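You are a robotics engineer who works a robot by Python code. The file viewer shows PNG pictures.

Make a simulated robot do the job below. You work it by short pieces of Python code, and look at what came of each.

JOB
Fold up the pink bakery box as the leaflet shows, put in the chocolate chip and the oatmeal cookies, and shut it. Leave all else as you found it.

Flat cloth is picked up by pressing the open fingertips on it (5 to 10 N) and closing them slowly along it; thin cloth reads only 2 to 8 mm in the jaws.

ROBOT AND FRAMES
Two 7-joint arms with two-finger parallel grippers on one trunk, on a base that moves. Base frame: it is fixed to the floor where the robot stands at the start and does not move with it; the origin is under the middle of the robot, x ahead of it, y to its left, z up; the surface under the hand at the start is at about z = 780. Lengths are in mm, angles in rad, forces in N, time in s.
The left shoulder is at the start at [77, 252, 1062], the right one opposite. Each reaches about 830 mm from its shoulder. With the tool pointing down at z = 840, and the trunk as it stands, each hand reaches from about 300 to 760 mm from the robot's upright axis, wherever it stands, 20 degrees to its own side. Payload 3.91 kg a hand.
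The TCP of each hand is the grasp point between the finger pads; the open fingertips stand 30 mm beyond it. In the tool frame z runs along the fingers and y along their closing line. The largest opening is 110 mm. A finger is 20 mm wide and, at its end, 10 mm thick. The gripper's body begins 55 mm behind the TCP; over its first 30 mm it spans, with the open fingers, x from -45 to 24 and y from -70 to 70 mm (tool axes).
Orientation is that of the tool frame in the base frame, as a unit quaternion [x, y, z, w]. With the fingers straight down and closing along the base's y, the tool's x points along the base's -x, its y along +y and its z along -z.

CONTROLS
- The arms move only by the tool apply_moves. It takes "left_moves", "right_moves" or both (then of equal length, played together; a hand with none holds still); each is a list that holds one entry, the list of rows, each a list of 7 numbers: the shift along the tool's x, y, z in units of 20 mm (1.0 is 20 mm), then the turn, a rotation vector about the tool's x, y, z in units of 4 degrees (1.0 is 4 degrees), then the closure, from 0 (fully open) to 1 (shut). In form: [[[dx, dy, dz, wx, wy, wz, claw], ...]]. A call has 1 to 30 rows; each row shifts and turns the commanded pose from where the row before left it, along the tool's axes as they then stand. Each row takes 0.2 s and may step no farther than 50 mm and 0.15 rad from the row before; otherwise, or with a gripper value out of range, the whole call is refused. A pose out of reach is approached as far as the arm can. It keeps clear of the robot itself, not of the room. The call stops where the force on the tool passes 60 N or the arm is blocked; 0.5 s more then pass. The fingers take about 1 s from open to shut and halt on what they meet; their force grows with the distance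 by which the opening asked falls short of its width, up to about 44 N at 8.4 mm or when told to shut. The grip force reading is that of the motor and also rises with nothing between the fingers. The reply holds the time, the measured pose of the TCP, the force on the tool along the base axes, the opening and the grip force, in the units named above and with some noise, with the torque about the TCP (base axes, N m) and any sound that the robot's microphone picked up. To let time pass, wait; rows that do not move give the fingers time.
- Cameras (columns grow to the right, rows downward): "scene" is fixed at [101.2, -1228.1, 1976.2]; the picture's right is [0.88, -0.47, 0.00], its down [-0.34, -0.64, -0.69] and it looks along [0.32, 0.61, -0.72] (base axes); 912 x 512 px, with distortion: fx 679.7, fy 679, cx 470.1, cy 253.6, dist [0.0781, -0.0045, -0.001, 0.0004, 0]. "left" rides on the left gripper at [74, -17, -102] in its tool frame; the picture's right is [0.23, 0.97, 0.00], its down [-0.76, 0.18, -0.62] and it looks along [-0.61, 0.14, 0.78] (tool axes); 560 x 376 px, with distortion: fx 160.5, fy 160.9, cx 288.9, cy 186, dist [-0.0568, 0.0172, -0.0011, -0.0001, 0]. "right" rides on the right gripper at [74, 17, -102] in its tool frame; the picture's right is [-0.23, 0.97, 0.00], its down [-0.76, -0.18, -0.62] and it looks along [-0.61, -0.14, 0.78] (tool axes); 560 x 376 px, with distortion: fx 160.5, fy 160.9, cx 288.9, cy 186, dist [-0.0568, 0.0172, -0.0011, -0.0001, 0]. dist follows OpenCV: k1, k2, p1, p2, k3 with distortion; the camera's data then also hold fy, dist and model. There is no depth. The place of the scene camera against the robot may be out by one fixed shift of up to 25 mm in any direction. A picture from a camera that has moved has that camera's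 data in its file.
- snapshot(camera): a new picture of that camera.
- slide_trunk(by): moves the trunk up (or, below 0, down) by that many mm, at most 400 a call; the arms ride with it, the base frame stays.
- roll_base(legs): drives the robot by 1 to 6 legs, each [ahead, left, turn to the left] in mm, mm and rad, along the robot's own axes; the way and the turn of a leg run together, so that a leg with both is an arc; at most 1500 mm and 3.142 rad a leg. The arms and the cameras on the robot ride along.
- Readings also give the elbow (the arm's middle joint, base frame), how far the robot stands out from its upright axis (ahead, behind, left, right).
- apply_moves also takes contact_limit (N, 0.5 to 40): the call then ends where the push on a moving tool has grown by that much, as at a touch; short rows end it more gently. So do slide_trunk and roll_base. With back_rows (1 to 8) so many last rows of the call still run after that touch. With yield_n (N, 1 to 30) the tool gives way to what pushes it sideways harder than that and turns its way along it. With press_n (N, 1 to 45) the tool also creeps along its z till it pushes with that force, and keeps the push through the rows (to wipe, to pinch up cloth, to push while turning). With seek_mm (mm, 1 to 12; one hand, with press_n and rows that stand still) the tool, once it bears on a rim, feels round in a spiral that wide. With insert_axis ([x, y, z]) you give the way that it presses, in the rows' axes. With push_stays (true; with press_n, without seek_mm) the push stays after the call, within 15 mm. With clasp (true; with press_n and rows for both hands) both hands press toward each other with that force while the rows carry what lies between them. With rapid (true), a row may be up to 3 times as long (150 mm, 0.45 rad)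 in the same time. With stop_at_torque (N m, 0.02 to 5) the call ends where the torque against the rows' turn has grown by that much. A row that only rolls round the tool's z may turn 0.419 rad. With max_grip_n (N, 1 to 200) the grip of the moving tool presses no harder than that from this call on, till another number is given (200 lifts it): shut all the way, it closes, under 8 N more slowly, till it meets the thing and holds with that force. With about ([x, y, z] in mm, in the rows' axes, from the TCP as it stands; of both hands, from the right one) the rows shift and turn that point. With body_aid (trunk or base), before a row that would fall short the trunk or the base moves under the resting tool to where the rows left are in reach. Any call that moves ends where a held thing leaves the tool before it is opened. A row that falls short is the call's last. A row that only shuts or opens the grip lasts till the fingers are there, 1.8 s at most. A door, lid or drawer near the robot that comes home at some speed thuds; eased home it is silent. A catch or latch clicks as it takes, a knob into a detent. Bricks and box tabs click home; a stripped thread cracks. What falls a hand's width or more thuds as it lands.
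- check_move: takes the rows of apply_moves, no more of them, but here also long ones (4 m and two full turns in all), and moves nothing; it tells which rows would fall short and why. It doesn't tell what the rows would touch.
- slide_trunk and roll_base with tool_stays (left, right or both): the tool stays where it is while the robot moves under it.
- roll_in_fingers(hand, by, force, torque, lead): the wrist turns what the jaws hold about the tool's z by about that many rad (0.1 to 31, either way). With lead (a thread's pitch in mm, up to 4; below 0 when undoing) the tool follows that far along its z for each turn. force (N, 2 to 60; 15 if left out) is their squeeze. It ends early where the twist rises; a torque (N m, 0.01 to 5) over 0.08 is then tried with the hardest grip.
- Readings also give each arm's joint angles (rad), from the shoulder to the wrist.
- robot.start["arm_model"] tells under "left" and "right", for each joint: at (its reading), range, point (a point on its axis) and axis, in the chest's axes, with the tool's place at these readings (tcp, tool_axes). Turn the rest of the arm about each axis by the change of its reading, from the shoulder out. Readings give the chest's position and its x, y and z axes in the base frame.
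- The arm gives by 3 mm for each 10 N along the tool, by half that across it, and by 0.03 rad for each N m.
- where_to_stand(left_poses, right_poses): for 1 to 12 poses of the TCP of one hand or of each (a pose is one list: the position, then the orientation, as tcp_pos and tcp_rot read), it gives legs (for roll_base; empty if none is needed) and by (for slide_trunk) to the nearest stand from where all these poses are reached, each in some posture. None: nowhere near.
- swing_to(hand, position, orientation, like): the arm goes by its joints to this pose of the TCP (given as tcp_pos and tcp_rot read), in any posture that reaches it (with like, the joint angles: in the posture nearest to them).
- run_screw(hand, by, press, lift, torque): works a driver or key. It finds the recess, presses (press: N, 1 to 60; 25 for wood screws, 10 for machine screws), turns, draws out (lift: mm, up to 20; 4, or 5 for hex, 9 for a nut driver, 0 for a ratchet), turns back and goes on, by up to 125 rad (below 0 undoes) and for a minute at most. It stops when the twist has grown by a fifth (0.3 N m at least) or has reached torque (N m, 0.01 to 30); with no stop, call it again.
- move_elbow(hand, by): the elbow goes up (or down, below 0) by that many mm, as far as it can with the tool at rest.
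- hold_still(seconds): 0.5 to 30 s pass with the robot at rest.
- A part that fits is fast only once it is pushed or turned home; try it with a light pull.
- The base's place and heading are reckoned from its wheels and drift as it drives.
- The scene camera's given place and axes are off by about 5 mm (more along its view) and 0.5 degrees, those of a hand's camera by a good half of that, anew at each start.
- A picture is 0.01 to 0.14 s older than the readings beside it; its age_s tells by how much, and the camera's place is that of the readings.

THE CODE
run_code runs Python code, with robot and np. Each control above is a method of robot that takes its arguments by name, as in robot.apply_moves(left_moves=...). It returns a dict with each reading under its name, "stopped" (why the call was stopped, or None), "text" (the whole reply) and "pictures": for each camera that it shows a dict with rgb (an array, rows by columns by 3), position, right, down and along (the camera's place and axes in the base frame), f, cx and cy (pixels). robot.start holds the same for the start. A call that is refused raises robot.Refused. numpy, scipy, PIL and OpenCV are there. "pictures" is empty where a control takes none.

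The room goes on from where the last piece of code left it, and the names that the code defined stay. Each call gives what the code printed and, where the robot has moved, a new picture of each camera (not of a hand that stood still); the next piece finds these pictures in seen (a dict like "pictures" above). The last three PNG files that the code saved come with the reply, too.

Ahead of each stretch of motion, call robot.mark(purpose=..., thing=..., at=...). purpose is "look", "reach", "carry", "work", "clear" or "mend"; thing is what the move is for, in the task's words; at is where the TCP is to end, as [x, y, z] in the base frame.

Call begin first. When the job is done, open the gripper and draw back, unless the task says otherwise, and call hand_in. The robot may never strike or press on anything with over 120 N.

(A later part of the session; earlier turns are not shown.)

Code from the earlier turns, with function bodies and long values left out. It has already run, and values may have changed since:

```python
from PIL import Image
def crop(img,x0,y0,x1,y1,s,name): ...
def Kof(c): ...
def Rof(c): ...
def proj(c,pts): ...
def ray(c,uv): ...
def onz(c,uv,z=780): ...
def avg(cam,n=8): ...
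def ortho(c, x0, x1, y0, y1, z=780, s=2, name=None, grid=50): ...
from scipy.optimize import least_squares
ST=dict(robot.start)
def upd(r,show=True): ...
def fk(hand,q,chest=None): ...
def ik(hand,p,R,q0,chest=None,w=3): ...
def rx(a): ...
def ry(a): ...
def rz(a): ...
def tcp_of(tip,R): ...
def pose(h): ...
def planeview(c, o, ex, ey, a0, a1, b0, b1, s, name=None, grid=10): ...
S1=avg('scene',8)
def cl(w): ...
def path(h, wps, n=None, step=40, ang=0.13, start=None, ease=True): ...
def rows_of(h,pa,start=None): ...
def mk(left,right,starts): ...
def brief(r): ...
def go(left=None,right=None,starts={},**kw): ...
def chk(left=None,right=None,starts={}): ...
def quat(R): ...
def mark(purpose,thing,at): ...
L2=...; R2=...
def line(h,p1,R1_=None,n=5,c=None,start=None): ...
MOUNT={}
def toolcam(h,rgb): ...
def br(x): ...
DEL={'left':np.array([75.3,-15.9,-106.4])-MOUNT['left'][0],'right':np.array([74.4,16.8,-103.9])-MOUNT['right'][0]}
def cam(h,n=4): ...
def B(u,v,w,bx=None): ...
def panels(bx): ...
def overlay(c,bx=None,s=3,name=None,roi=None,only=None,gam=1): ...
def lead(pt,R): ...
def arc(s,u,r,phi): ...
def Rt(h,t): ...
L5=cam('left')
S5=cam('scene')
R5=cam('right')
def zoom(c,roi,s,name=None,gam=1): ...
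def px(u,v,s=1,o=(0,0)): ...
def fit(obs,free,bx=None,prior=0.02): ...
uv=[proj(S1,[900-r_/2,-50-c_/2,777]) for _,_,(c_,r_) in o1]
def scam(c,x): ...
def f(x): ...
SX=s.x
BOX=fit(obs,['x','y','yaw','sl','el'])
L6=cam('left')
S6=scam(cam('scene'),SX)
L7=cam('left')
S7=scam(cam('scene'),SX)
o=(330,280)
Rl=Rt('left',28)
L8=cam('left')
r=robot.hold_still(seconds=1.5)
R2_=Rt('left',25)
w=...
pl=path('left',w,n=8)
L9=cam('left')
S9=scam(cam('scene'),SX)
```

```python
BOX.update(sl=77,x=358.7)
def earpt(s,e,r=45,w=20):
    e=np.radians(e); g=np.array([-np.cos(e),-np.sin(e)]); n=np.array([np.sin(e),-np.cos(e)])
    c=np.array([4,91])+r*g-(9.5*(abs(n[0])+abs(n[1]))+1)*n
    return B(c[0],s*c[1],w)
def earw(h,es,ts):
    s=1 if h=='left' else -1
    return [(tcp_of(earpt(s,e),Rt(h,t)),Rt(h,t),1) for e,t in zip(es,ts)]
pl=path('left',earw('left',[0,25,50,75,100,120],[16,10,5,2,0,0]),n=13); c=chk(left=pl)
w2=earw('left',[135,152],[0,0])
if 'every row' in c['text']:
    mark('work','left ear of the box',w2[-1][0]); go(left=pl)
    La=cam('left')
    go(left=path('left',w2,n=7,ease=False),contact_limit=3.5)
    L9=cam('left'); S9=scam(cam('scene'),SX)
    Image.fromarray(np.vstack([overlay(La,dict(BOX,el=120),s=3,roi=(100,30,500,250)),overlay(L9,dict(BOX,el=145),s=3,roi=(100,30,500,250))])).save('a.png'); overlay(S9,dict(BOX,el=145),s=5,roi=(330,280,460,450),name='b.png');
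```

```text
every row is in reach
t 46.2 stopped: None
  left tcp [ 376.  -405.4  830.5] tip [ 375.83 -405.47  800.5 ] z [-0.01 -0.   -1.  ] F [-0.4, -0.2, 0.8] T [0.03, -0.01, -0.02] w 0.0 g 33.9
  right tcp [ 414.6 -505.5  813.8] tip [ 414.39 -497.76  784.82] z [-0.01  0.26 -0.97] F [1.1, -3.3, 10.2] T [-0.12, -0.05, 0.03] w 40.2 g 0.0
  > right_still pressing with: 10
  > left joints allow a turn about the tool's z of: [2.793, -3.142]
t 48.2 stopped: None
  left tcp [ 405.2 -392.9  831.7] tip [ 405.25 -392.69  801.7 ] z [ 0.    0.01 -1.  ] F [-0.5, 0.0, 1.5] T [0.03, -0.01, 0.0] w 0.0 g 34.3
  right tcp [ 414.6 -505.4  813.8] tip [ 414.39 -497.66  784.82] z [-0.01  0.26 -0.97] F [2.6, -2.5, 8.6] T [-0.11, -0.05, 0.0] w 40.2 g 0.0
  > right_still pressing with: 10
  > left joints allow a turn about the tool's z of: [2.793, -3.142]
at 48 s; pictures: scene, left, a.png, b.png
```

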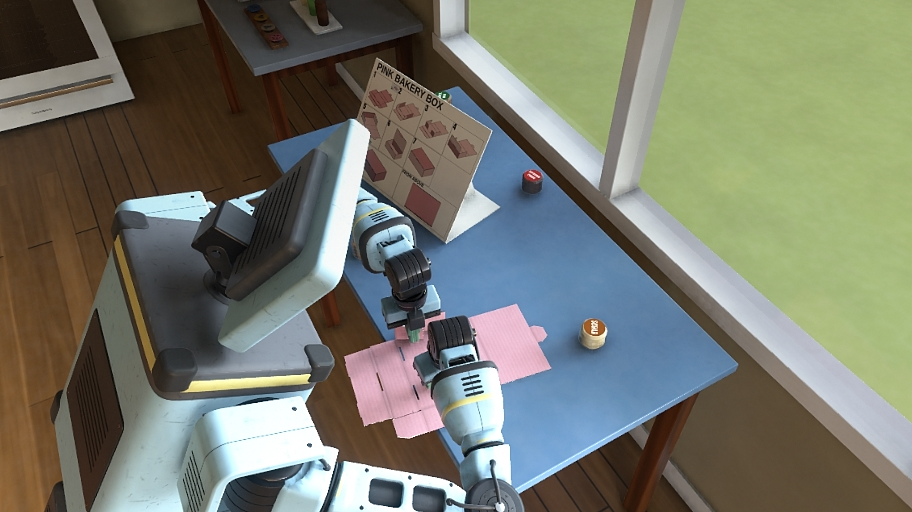

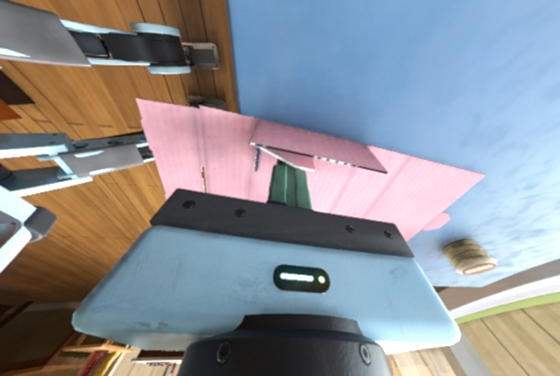

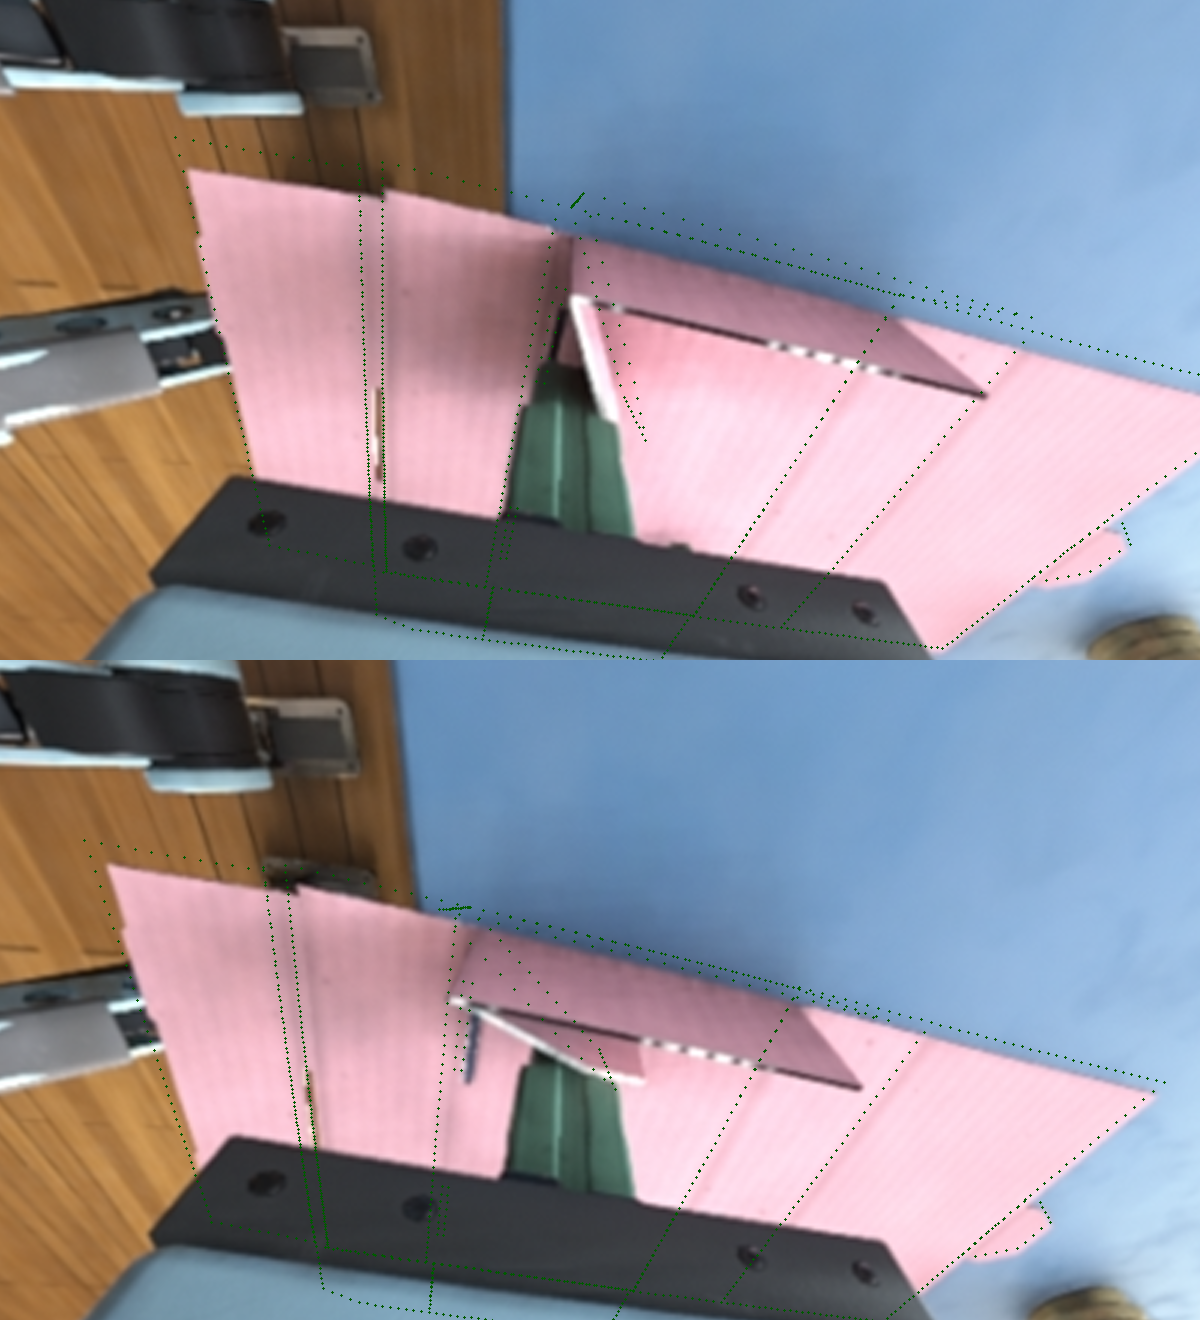

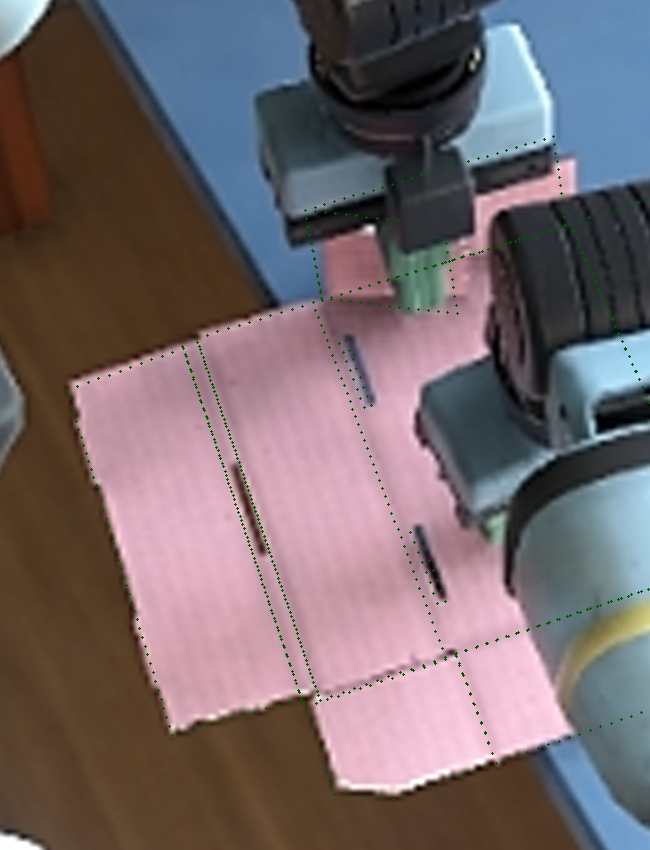

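```python
BOX.update(x=362.5,y=-448.5,yaw=-7,el=82)
Rh=Rt('left',20)
w=[(tcp_of(earpt(1,125,48,24),Rt('left',3)),Rt('left',3),1),(tcp_of(B(12,34,62),Rt('left',10)),Rt('left',10),1),(tcp_of(B(70,44,62),Rh),Rh,cl(30)),(tcp_of(B(120,55,35),Rh),Rh,cl(80)),(tcp_of(B(125,56,10),Rh),Rh,cl(80))]
pl=path('left',w,n=14); c=chk(left=pl)
if 'every row' in c['text']:
    mark('reach','box floor',tcp_of(B(125,56,4),Rh)); go(left=pl)
    mark('work','box floor',tcp_of(B(125,56,4),Rh))
    p,R=pose('left'); go(left=[(p,R,cl(80))]*5,press_n=14,push_stays=True)
    L9=cam('left'); S9=scam(cam('scene'),SX); R9=cam('right')
    overlay(L9,s=2,name='a.png'); overlay(S9,s=5,roi=(330,280,460,450),name='b.png'); overlay(R9,s=2,name='c.png')
```

```text
every row is in reach
t 51.4 stopped: None
  left tcp [ 493.4 -398.   818.6] tip [ 492.04 -408.25  790.44] z [-0.05 -0.34 -0.94] F [0.4, -0.7, 0.7] T [0.0, -0.03, 0.0] w 80.1 g 0.0
  right tcp [ 414.4 -505.2  813.8] tip [ 414.19 -497.46  784.82] z [-0.01  0.26 -0.97] F [2.4, -1.4, 8.6] T [-0.07, -0.05, -0.02] w 40.2 g 0.2
  > right_still pressing with: 10
  > left joints allow a turn about the tool's z of: [2.443, -3.84]
t 52.6 stopped: None
  left tcp [ 492.7 -400.7  812.3] tip [ 491.43 -410.88  784.11] z [-0.04 -0.34 -0.94] F [-0.2, 5.1, 11.9] T [0.16, 0.1, -0.07] w 79.5 g 0.0
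  right tcp [ 414.4 -505.1  813.7] tip [ 414.19 -497.36  784.72] z [-0.01  0.26 -0.97] F [0.7, -2.9, 10.5] T [-0.08, -0.03, 0.05] w 40.2 g 0.1
  > left_mean force: [-0.61, 3.3, 8.37]
  > left_still pressing with: 14
  > right_mean force: [1.54, -2.52, 9.48]
  > right_still pressing with: 10
  > left joints allow a turn about the tool's z of: [2.443, -3.665]
at 53 s; pictures: scene, left, a.png, b.png, c.png
```

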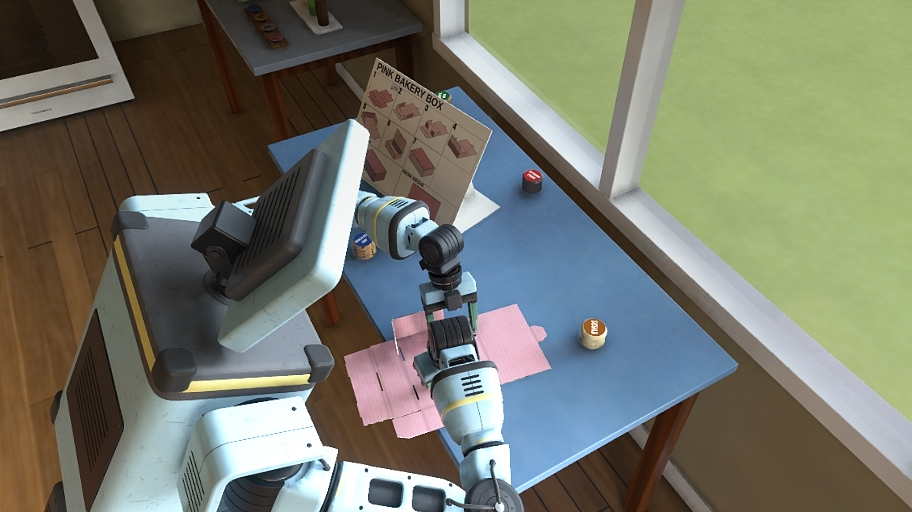

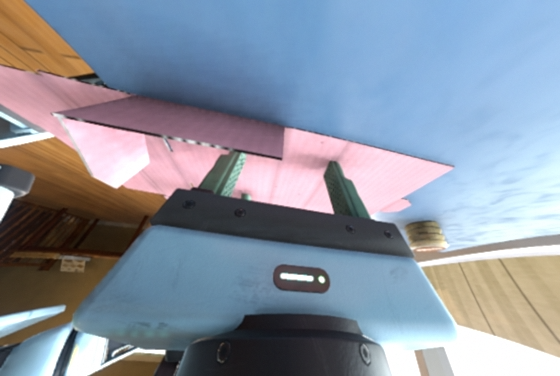

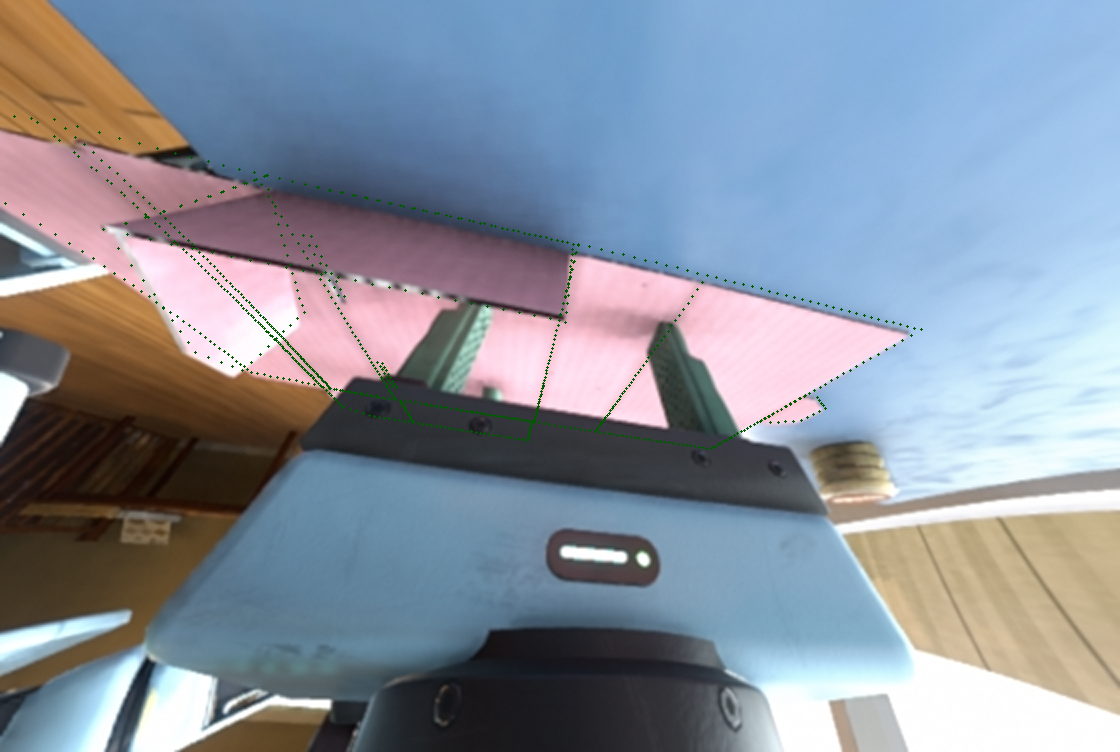

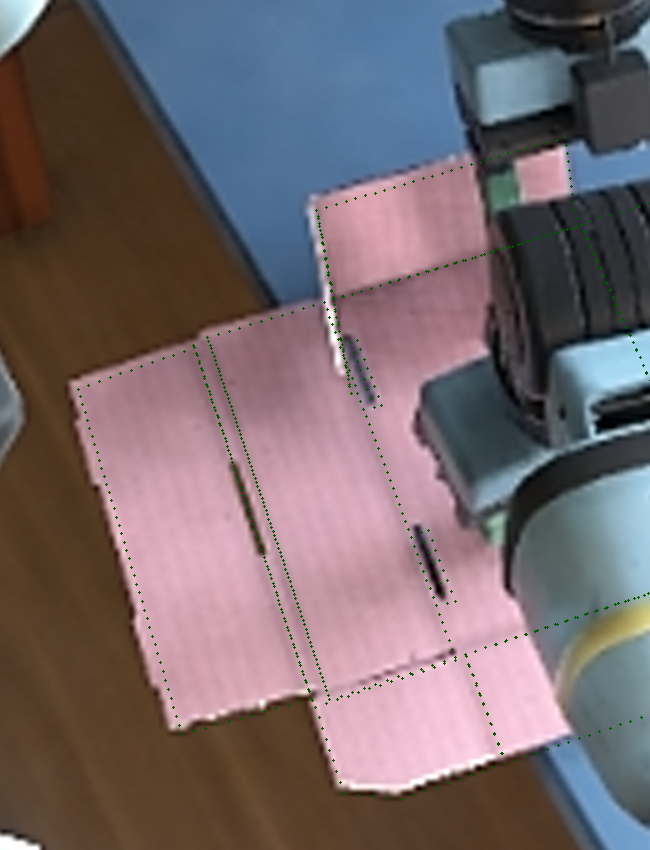

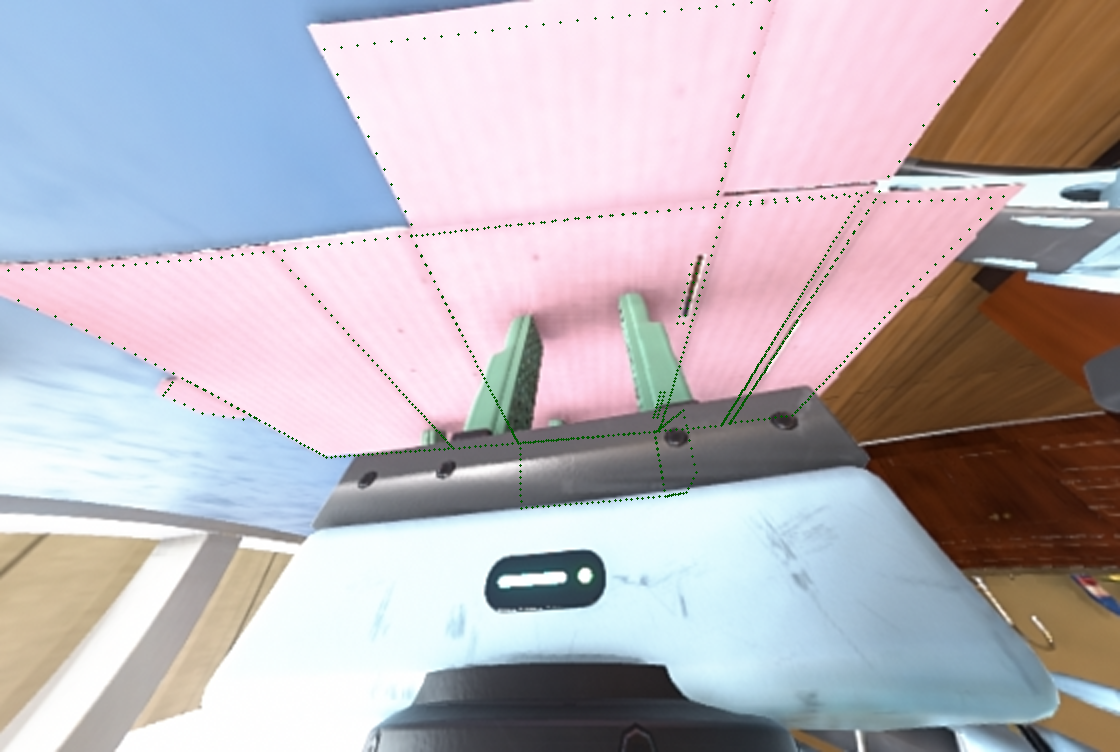

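```python
BOX.update(x=362,y=-450.5,el=80)
Rr=Rt('right',35); Rm=Rt('right',24)
p,R=pose('right')
w=[(p+[-3,-6,14],R,cl(35)),(lead(B(25,-110,26),Rm),Rm,1),(lead(B(3,-153,16),Rr),Rr,1),(lead(B(2,-153,-12),Rr),Rr,1),(lead(B(2,-139,-19),Rr),Rr,1)]
pr=path('right',w,n=14); c=chk(right=pr)
print(B(2,-153,0),B(2,-139,0))
Rr2=Rt('right',28)
w2=[(lead(B(2,-131,-7),Rr),Rr,1),(lead(arc(-1,2,38,8),Rr),Rr,1),(lead(arc(-1,3,38,28),Rr),Rr,1),(lead(arc(-1,8,38,55),Rr),Rr,1),(lead(arc(-1,11,39,80),Rr),Rr,1),(lead(arc(-1,13,40,102),Rr2),Rr2,1),(lead(arc(-1,14,40,124),Rr2),Rr2,1)]
if 'every row' in c['text']:
    mark('reach','right side wall of the box',pr[-1][0]); r=go(right=pr)
    if not r['stopped'] and np.linalg.norm(ST['right_force'])<3:
        mark('work','right side wall of the box',lead(arc(-1,14,42,152),Rr2)); go(right=path('right',w2,n=16))
    S9=scam(cam('scene'),SX); R9=cam('right'); overlay(R9,dict(BOX,sr=124),s=3,roi=(60,60,500,260),name='c.png')
```

```text
every row is in reach
[ 345.34 -602.6   781.  ] [ 347.05 -588.71  781.  ]
t 55.8 stopped: None
  left tcp [ 492.7 -401.1  812.3] tip [ 491.47 -411.32  784.12] z [-0.04 -0.34 -0.94] F [0.6, 4.6, 11.9] T [0.15, 0.15, 0.01] w 79.5 g 0.0
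  right tcp [ 342.8 -611.5  777.4] tip [ 344.77 -594.39  752.84] z [ 0.07  0.57 -0.82] F [-0.2, 1.0, -0.1] T [0.01, -0.02, 0.0] w 0.0 g 33.6
  > left_still pressing with: 14
  > right joints allow a turn about the tool's z of: [3.316, -2.618]
t 60.1 stopped: None
  left tcp [ 494.4 -401.7  813.3] tip [ 493.23 -412.13  785.2 ] z [-0.04 -0.35 -0.94] F [0.5, 2.5, 12.5] T [0.05, 0.15, 0.12] w 80.0 g 0.1
  right tcp [ 365.4 -544.6  835.4] tip [ 366.98 -530.59  808.92] z [ 0.05  0.47 -0.88] F [-0.6, -0.6, 0.5] T [0.05, 0.0, 0.01] w 0.0 g 33.2
  > left_still pressing with: 14
  > right joints allow a turn about the tool's z of: [3.142, -2.967]
at 60 s; pictures: scene, right, c.png
```

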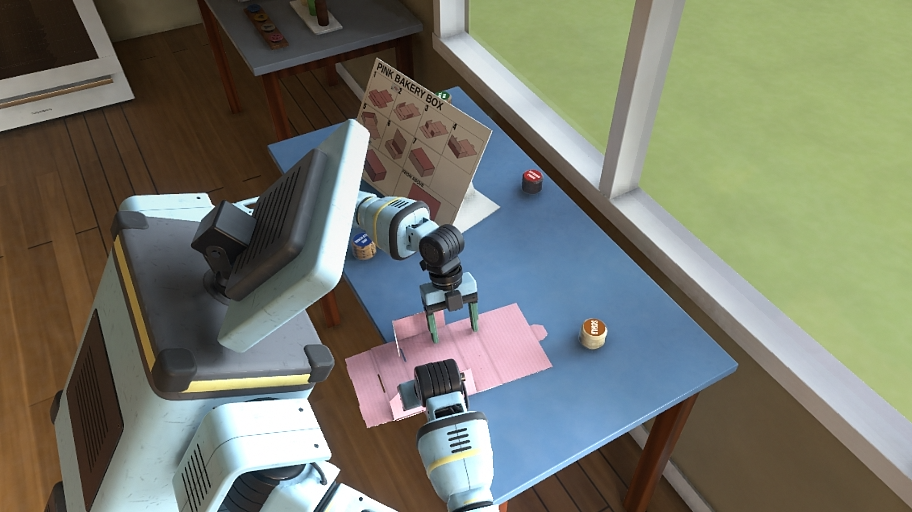

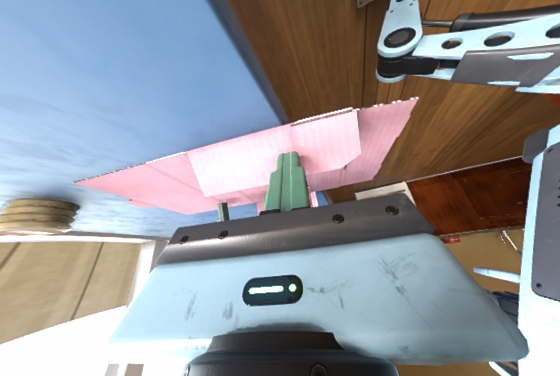

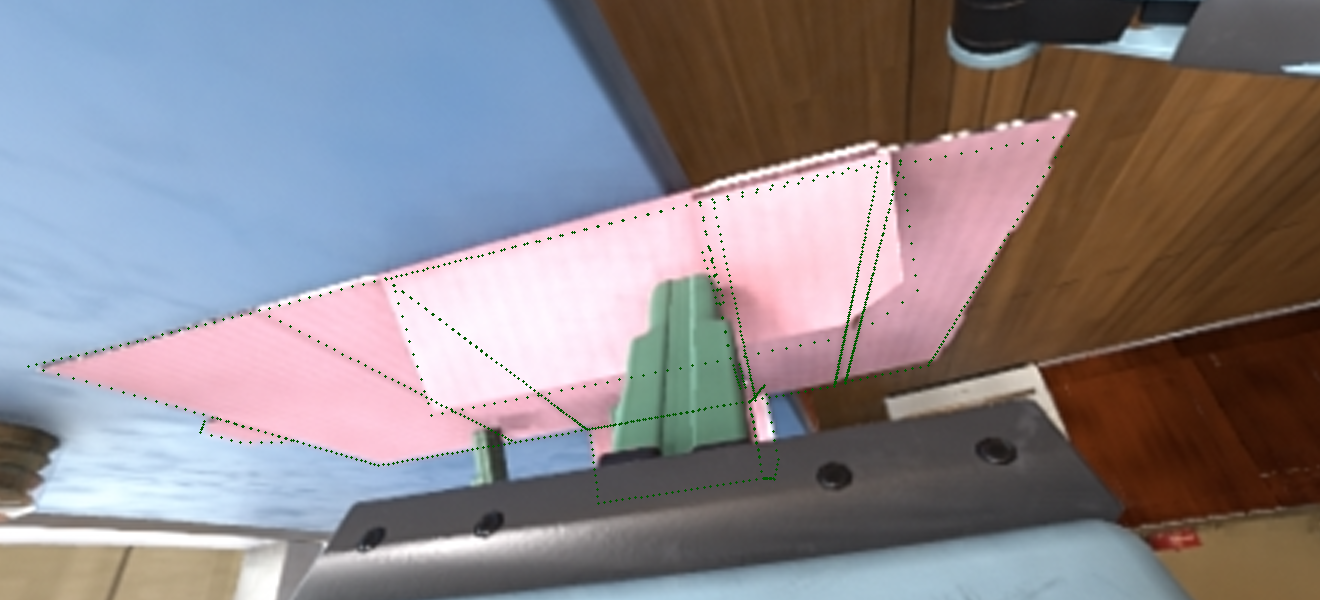

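```python
BOX.update(x=362.8,y=-452,yaw=-6.3)
Rr2=Rt('right',28)
w=[(lead(arc(-1,16,41,138),Rr2),Rr2,1),(lead(arc(-1,17,42,153),Rr2),Rr2,1)]
mark('work','right side wall of the box',w[-1][0])
go(right=path('right',w,n=6,ease=False),contact_limit=5)
upd(robot.hold_still(seconds=1.0),False)
R2_=Rt('right',22)
w=[(lead(arc(-1,16,41,120),Rr2),Rr2,1),(lead(arc(-1,12,38,85),Rr2),Rr2,1),(lead(B(-10,-108,23),R2_),R2_,1),(lead(B(-38,-104,20),R2_),R2_,1)]
pr=path('right',w,n=8)
mark('reach','right ear of the box',pr[-1][0]); go(right=pr)
Ra_=cam('right')
pr=path('right',earw('right',[0,25,50,75,100,120],[16,10,5,2,0,0]),n=13); c=chk(right=pr)
w2=earw('right',[135,153],[0,0])
if 'every row' in c['text']:
    mark('work','right ear of the box',w2[-1][0]); go(right=pr)
    go(right=path('right',w2,n=7,ease=False),contact_limit=3.5)
R9=cam('right'); S9=scam(cam('scene'),SX)
BOX.update(sr=77)
Image.fromarray(np.vstack([overlay(Ra_,s=3,roi=(60,30,460,250)),overlay(R9,dict(BOX,sr=88,er=150),s=3,roi=(60,30,460,250))])).save('a.png')
```

```text
t 61.7 stopped: stopped in row 5 (right hand): the force on the tool changed by as much as was asked; the commanded pose now lies on the row's line, as far along as the tool got
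  left tcp [ 494.4 -401.7  813.3] tip [ 493.23 -412.13  785.2 ] z [-0.04 -0.35 -0.94] F [0.5, 1.6, 13.2] T [0.03, 0.18, 0.12] w 80.0 g 0.0
  right tcp [ 368.4 -537.9  829.7] tip [ 369.86 -523.88  803.22] z [ 0.05  0.47 -0.88] F [-1.8, -0.9, 1.3] T [0.01, 0.02, 0.07] w 0.0 g 34.1
  > left_still pressing with: 14
  > right joints allow a turn about the tool's z of: [3.142, -2.967]
  > stopped in row 5 (right hand): the force on the tool changed by as much as was asked; the commanded pose now lies on the row's line, as far along as the tool got
t 64.8 stopped: None
  left tcp [ 494.4 -401.7  813.3] tip [ 493.23 -412.13  785.2 ] z [-0.04 -0.35 -0.94] F [0.9, 1.1, 13.6] T [0.06, 0.17, 0.13] w 80.0 g 0.1
  right tcp [ 314.4 -569.   826.5] tip [ 315.61 -557.96  798.63] z [ 0.04  0.37 -0.93] F [-0.6, 0.1, 0.2] T [-0.02, -0.02, 0.01] w 0.0 g 33.1
  > left_still pressing with: 14
  > right joints allow a turn about the tool's z of: [0.0, 0.0]
every row is in reach
t 67.7 stopped: None
  left tcp [ 494.4 -401.8  813.3] tip [ 493.18 -412.19  785.18] z [-0.04 -0.35 -0.94] F [-0.1, 1.9, 13.4] T [0.1, 0.18, 0.1] w 80.0 g 0.1
  right tcp [ 370.4 -500.2  830.8] tip [ 370.67 -499.96  800.8 ] z [ 0.01  0.01 -1.  ] F [-0.4, -1.1, 0.2] T [-0.04, 0.01, -0.02] w 0.0 g 33.6
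  > left_still pressing with: 14
  > right joints allow a turn about the tool's z of: [2.793, -3.142]
t 69.6 stopped: None
  left tcp [ 494.4 -401.8  813.3] tip [ 493.18 -412.19  785.18] z [-0.04 -0.35 -0.94] F [1.6, 1.9, 13.2] T [0.08, 0.17, 0.1] w 80.0 g 0.0
  right tcp [ 392.9 -512.9  829.5] tip [ 392.88 -513.24  799.5 ] z [-0.   -0.01 -1.  ] F [0.0, 0.7, -0.3] T [0.0, -0.01, -0.02] w 0.0 g 33.6
  > left_still pressing with: 14
  > right joints allow a turn about the tool's z of: [2.967, -3.142]
at 70 s; pictures: scene, right, a.png
```

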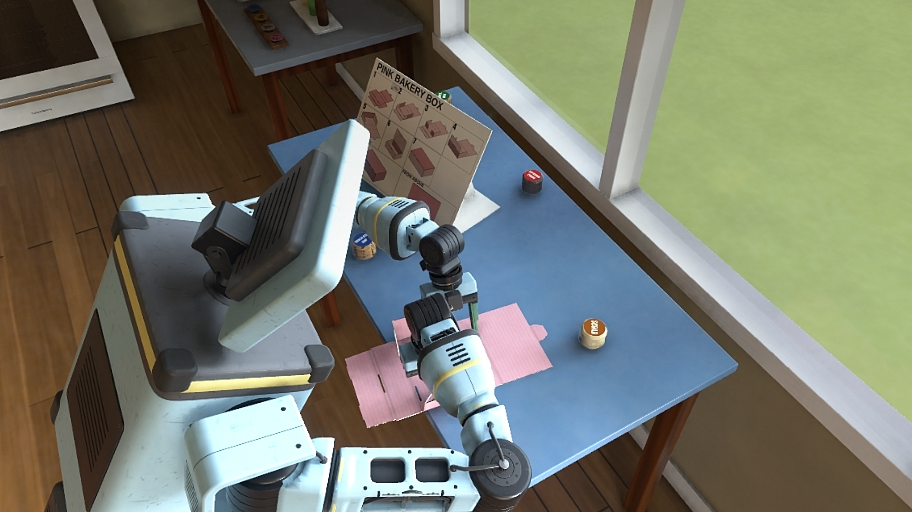

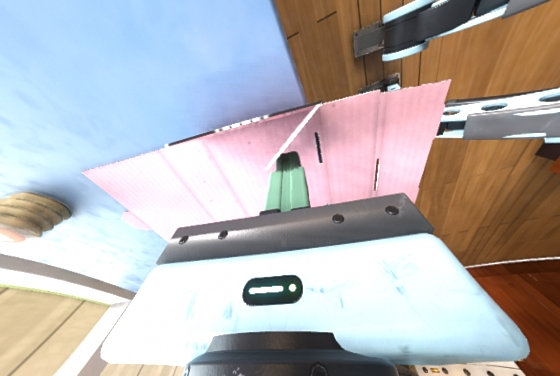

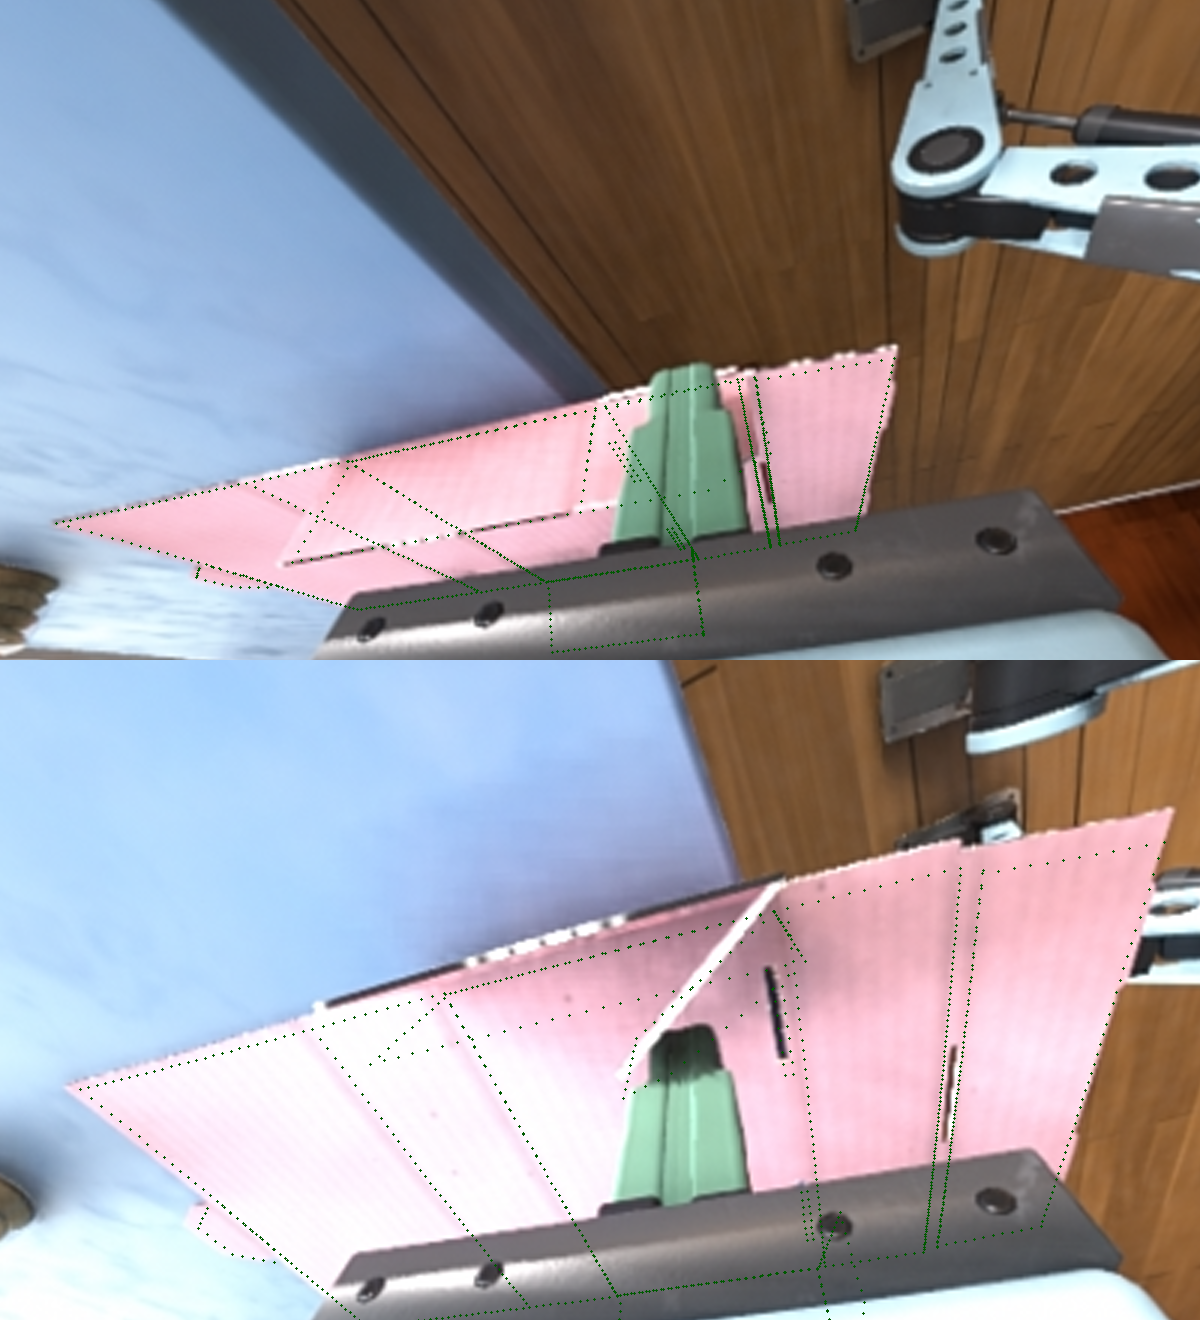

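```python
o=(60,30)
obs=[(R9,'lid',2,px(66,1085-660,3,o)),(R9,'inner',2,px(1173,808-660,3,o)),(R9,'front',2,px(960,841-660,3,o)),(R9,'sider',2,px(318,1007-660,3,o)),(R9,'sider',1,px(783,880-660,3,o)),(R9,'earr',3,px(618,1078-660,3,o)),(R9,'slotr',1,px(773,967-660,3,o)),(R9,'slotr',0,px(787,1057-660,3,o))]
b=fit(obs,['x','y','yaw','sr','er'],dict(BOX,er=140))
b=fit(obs,['x','y','z','yaw','sr','er'],dict(BOX,er=140))
```

```text
{'x': 362.8, 'y': -459.3, 'yaw': -5.6, 'sr': 76.4, 'er': 143.4}
res [[0.2, -0.8], [-1.8, 0.1], [-1.5, -0.6], [2.4, 0.0], [0.5, -0.6], [-0.5, 0.7], [0.3, -0.4], [0.2, 0.3]]
{'x': 362.7, 'y': -459.4, 'z': 782.2, 'yaw': -5.5, 'sr': 75.9, 'er': 143.3}
res [[-0.6, -0.0], [-0.5, -0.1], [-0.9, -0.6], [1.2, 0.3], [0.6, -1.0], [-0.8, 1.4], [0.5, -0.0], [0.4, 0.7]]
at 70 s; pictures: none, as the robot has not moved
```

```python
obsR9=obs
L10=cam('left',6); S10=cam('scene',8)
zoom(L10,(0,40,480,260),3,'a.png',gam=1.5); zoom(S10,(335,290,565,435),6,'b.png',gam=1.5)
Image.fromarray(np.vstack([zoom(R2,(80,0,500,230),3,gam=2),zoom(L2,(140,50,560,230),3,gam=1.5)])).save('c.png')
```

```text
at 70 s; pictures: a.png, b.png, c.png
```

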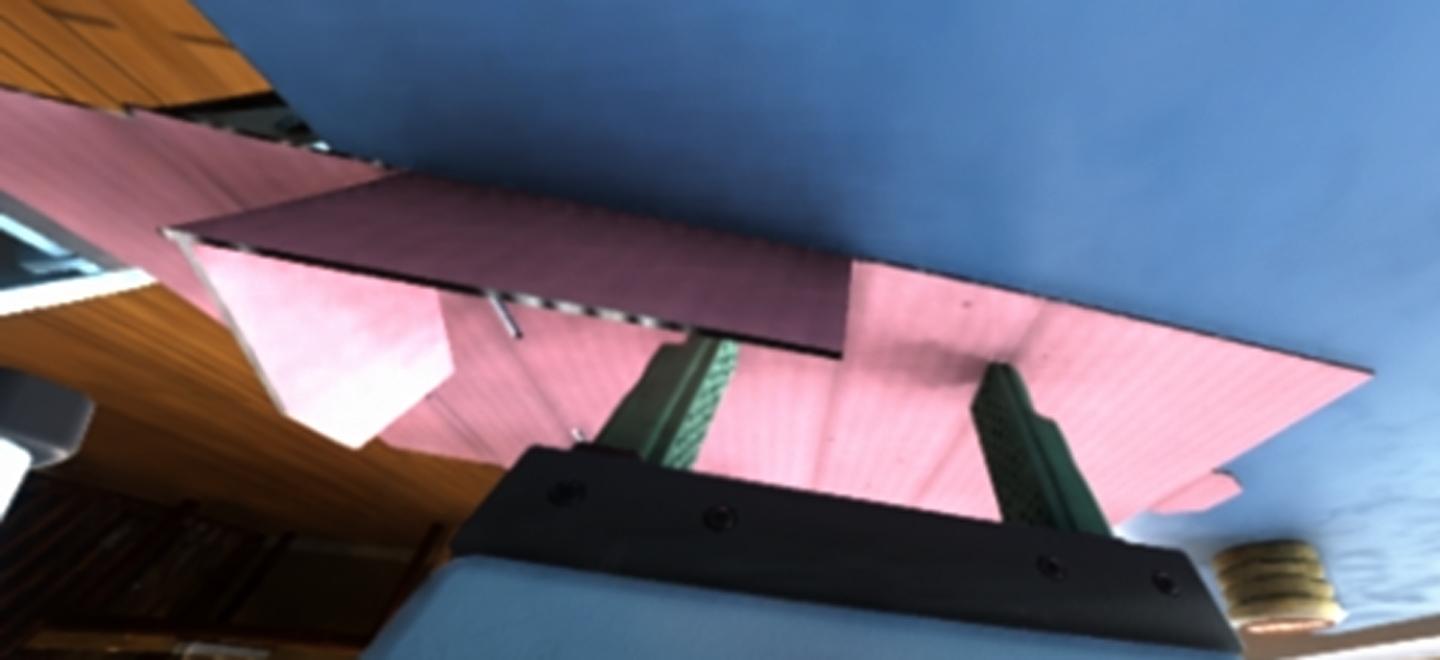

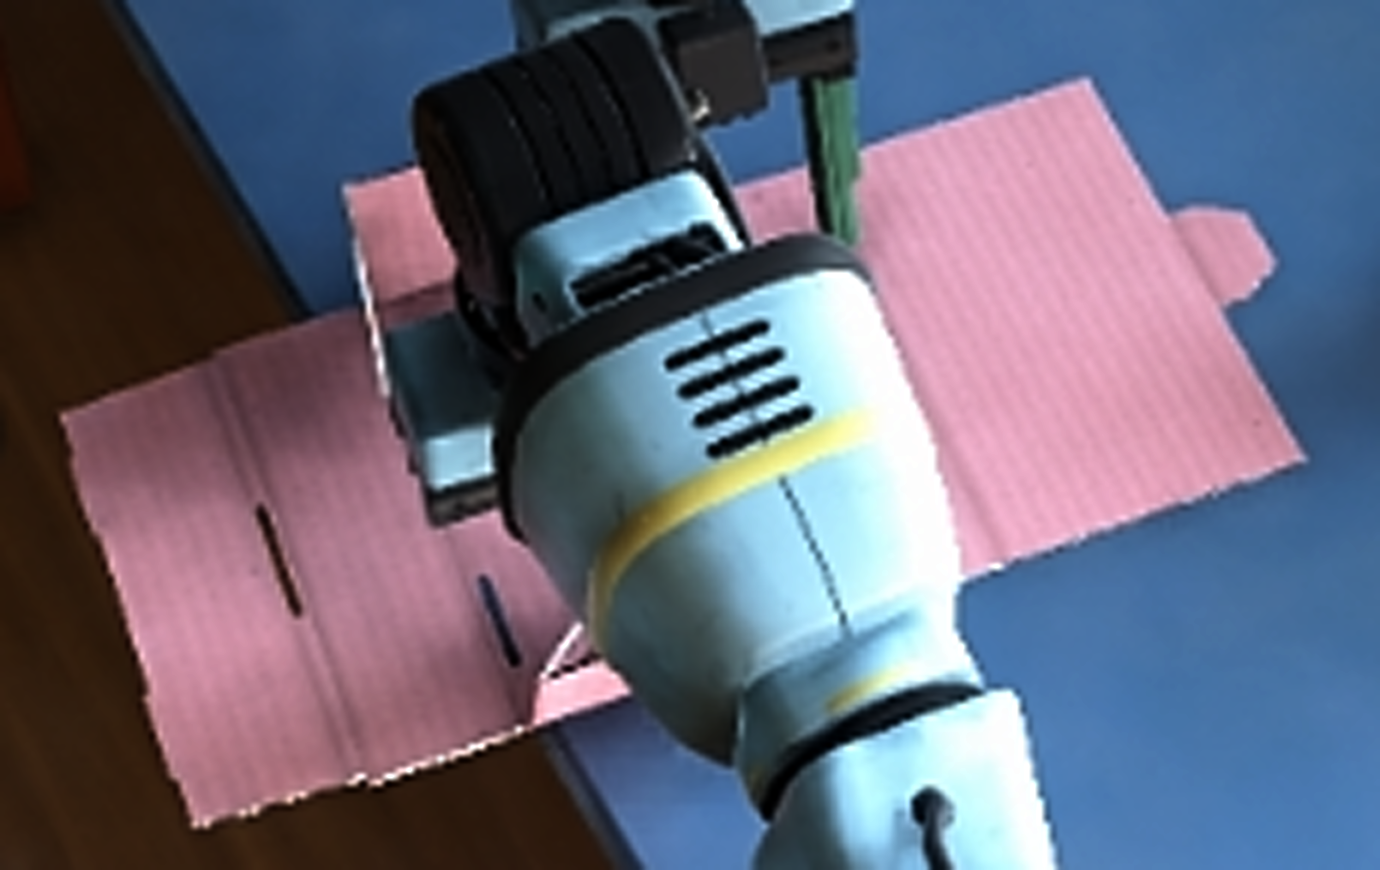

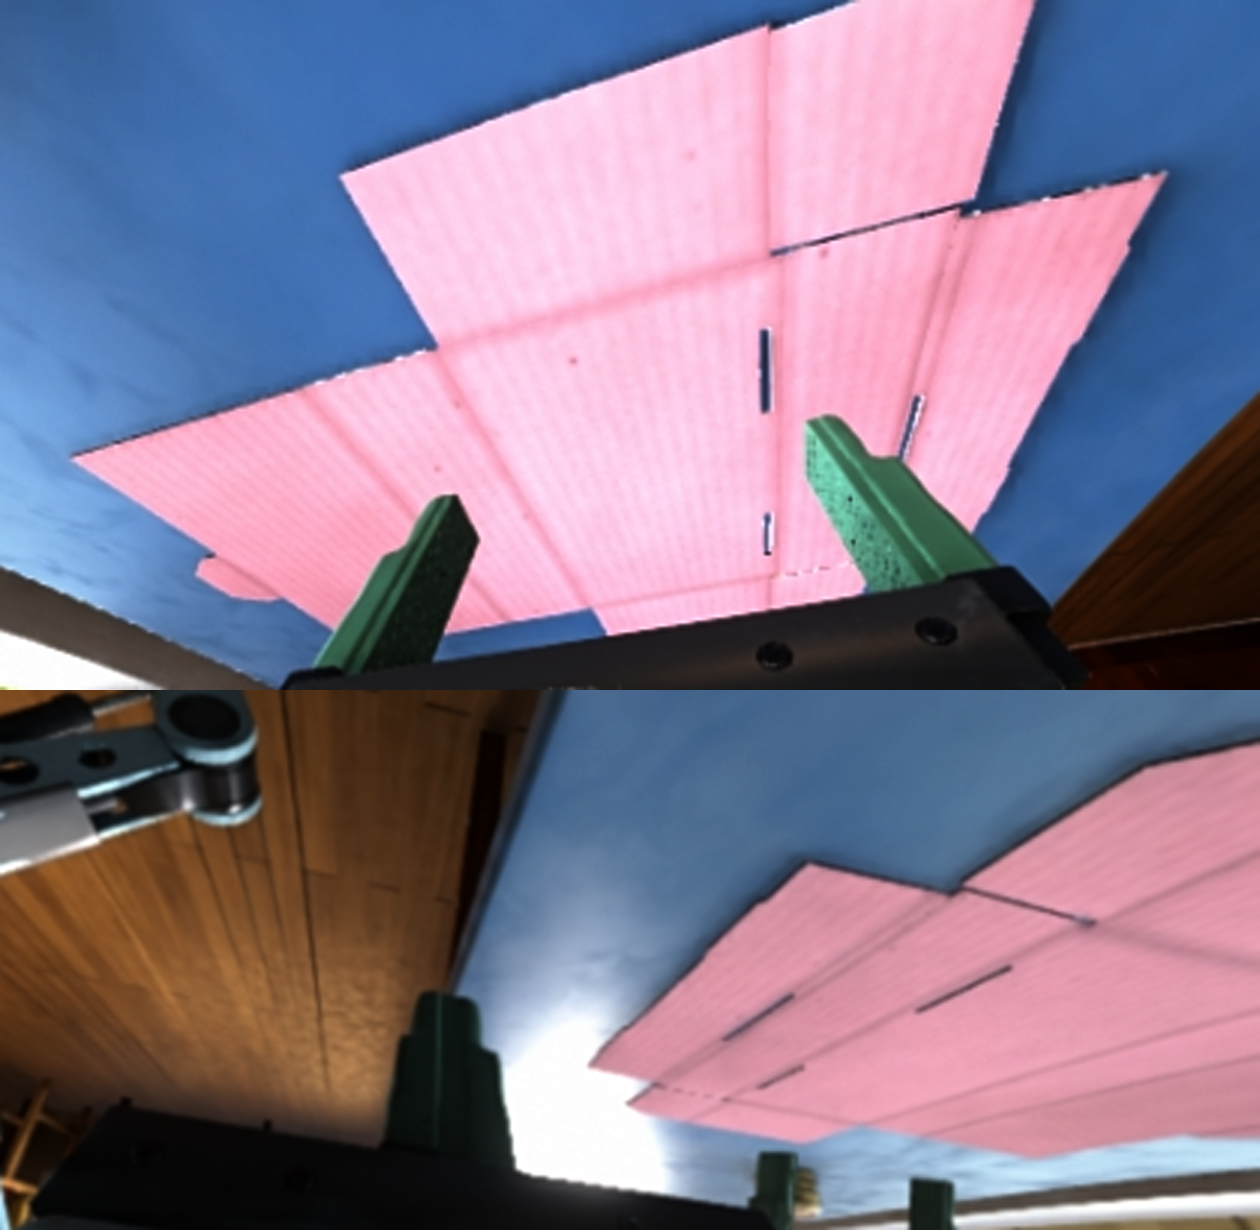

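```python
LM=dict(lidc=(283,91.5),innerc=(-108,85),frontc=(-51,91),slo=(6,67),sli=(6,32),lsl=(-54.3,23),backc=(115,91.5),srear=(114,141),earcr=(4,141),earcut=(4,91),earend=(-57,92),cham=(-57,131),tabt=(310,11))
def withdel(c,h):
    c=dict(c); c['position']=c['position']+(Rof(c).T@MOUNT[h][1])@DEL[h]; return c
def PX(lst,s,o,dy=0): return [(n,sg,px(a,b-dy,s,o)) for n,sg,a,b in lst]
views=[('right',0,withdel(R2,'right'),PX([('lidc',-1,71,458),('backc',-1,437,348),('srear',-1,340,177),('earcr',-1,769,24),('earcut',-1,771,254),('frontc',-1,959,208),('earend',-1,976,198),('innerc',-1,1168,172),('slo',-1,766,329),('sli',-1,766,412),('sli',1,768,513),('slo',1,768,555),('lsl',-1,921,396),('backc',1,592,608),('tabt',-1,194,573)],3,(80,0))),
('left',0,withdel(L2,'left'),PX([('innerc',1,806,863),('innerc',-1,587,1066),('earend',1,960,885),('earcut',1,1096,923),('cham',1,1146,767),('slo',1,1011,967),('sli',1,917,1012),('sli',-1,803,1067),('slo',-1,759,1088),('lsl',1,793,995),('lsl',-1,723,1040),('cham',-1,627,1104),('srear',-1,806,1143),('lidc',-1,1040,1158)],3,(140,50),690)),
('scene',0,S1,[(n,sg,u) for (n,sg),u in zip([('lidc',1),('lidc',-1),('srear',1),('srear',-1),('innerc',-1),('cham',-1),('cham',1)],uv)]),
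('left',1,L5,PX([('innerc',1,354,245),('lidc',1,895,384),('backc',1,723,337)],2,(0,0))),
('right',1,R5,PX([('srear',-1,323,43),('backc',-1,414,234),('innerc',-1,1034,181),('frontc',-1,880,183),('slo',-1,706,259),('sli',-1,690,321),('lidc',1,335,460),('earcut',-1,727,198)],2,(0,0))),
('scene',1,S5,PX([('innerc',1,110,437),('innerc',-1,220,783),('cham',-1,387,833),('slo',1,389,388),('sli',1,413,452),('sli',-1,461,574),('slo',-1,487,646),('lsl',1,277,514),('lsl',-1,308,605)],5,(320,270))),
('left',2,L10,PX([('frontc',1,128,108),('backc',1,853,260),('lidc',1,1376,375),('sli',1,519,338),('sli',-1,575,429),('tabt',1,1243,490)],3,(0,40))),
('right',2,R9,PX([('lidc',-1,66,1085),('innerc',-1,1173,808),('frontc',-1,960,841),('slo',-1,769,967),('sli',-1,783,1057),('lsl',-1,954,1046),('lsl',-1,945,1141),('tabt',-1,185,1222)],3,(60,30),660)),
('right',2,Ra_,PX([('lidc',-1,56,522),('innerc',-1,897,346),('backc',-1,345,459)],3,(60,30))),
('scene',2,S10,PX([('innerc',1,60,415),('innerc',-1,195,827),('lidc',1,1087,77),('lidc',-1,1308,461),('lsl',1,260,506),('lsl',-1,298,616),('sli',-1,483,577),('slo',-1,516,666),('tabt',1,1243,212),('tabt',-1,1276,263)],6,(335,290)))]
fing={'left':[(-68.5,4,-1,109.7),(63.8,3.5,1,109.7),(-15,3,-1,-1.5),(10,3.7,1,-1.5)],'right':[(-67.5,1.5,-1,110),(67.8,-0.5,1,110),(-32.7,1.5,-1,39.8),(33.3,1.5,1,39.8)]}
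names=list(LM)
def adj(c,h,m):
    if h=='scene': return scam(c,m)
    Rt_=Rof(c).T@MOUNT[h][1]; return scam(c,np.r_[Rt_@m[:3],Rt_@m[3:]])
def unpack(x):
    return dict(left=x[0:6],right=x[6:12],scene=x[12:18]),x[18:27].reshape(3,3),x[27],x[28:30],x[30:30+2*len(names)].reshape(-1,2),x[30+2*len(names):].reshape(-1,6)
lm0=np.array([LM[n] for n in names],float)
def f(x,show=False):
    m,st,z,fg,lm,nv=unpack(x); r=[]
    for i,(h,k,c,ob) in enumerate(views):
        c=adj(c,h,m[h])
        if h!='scene': c=scam(c,nv[i])
        bx=dict(x=st[k,0],y=st[k,1],yaw=st[k,2],z=z)
        e=proj(c,[B(lm[names.index(n),0],sg*lm[names.index(n),1],0,bx) for n,sg,u in ob])-np.array([u for _,_,u in ob])
        if show: print(h,k,np.abs(e).mean().round(2),nv[i])
        r.append(e.ravel()/0.4)
    for h in fing:
        c0=toolcam(h,None); c1=scam(dict(c0,position=c0['position']+DEL[h]),m[h])
        for y,zz,sg,w in fing[h]: r.append((proj(c1,[10,sg*(w/2+fg[0]),fg[1]])-proj(c0,[10,y,zz]))/0.7)
        r.append((m[h][:3]+DEL[h])/3); r.append(m[h][3:]/0.4)
    r+= [m['scene'][:3]/20,m['scene'][3:]/0.5,[(z-781.3)/0.5],(fg-[13.5,1])/1.5,(lm-lm0).ravel()/2,nv[:,:3].ravel()/1.2,nv[:,3:].ravel()/0.15]
    return np.concatenate(r)
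x0=np.r_[np.zeros(12),SX,563.5,-330,2.1,359,-446,-6.7,363,-455,-6,781.3,13.5,1,lm0.ravel(),np.zeros(6*len(views))]
s=least_squares(f,x0,loss='soft_l1'); m,st,z,fg,lm,nv=unpack(s.x); f(s.x,True)
print(m,st,z,fg,dict(zip(names,lm.round(1).tolist())),sep='\n')
```

```text
right 0 0.19 [-2.27 -2.04 -0.39  0.05 -0.03  0.07]
left 0 0.19 [ 0.67 -0.06 -0.   -0.04  0.02 -0.05]
scene 0 0.2 [ 0. -0.  0.  0.  0. -0.]
left 1 0.13 [ 0.5  -0.26 -0.17 -0.01 -0.09  0.04]
right 1 0.31 [-0.36  0.35  0.05 -0.09  0.14  0.05]
scene 1 0.16 [ 0.  0. -0. -0.  0. -0.]
left 2 0.21 [0.   0.7  0.31 0.02 0.05 0.  ]
right 2 2.4 [-0.5   2.57 -0.41  0.03 -0.07  0.01]
right 2 0.28 [ 1.   -0.93  0.58  0.    0.04 -0.06]
scene 2 0.14 [0. 0. 0. 0. 0. 0.]
{'left': array([ 1.36,  0.57, -0.74,  0.26, -0.26,  0.16]), 'right': array([ 0.43,  0.11, -0.29,  0.05, -0.06, -0.2 ]), 'scene': array([ 15.48,  24.74, -10.57,  -0.37,  -0.15,   0.82])}
[[ 561.58 -333.52    2.87]
 [ 358.35 -450.45   -5.7 ]
 [ 362.7  -456.55   -5.33]]
781.3136581801018
[13.53  1.29]
{'lidc': [284.3, 91.4], 'innerc': [-109.5, 85.1], 'frontc': [-52.2, 91.1], 'slo': [5.3, 67.4], 'sli': [5.5, 31.6], 'lsl': [-55.8, 23.1], 'backc': [116.4, 91.3], 'srear': [115.0, 141.5], 'earcr': [3.3, 141.6], 'earcut': [3.1, 91.6], 'earend': [-56.2, 92.6], 'cham': [-55.8, 130.5], 'tabt': [311.5, 13.2]}
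at 70 s; pictures: none, as the robot has not moved
```

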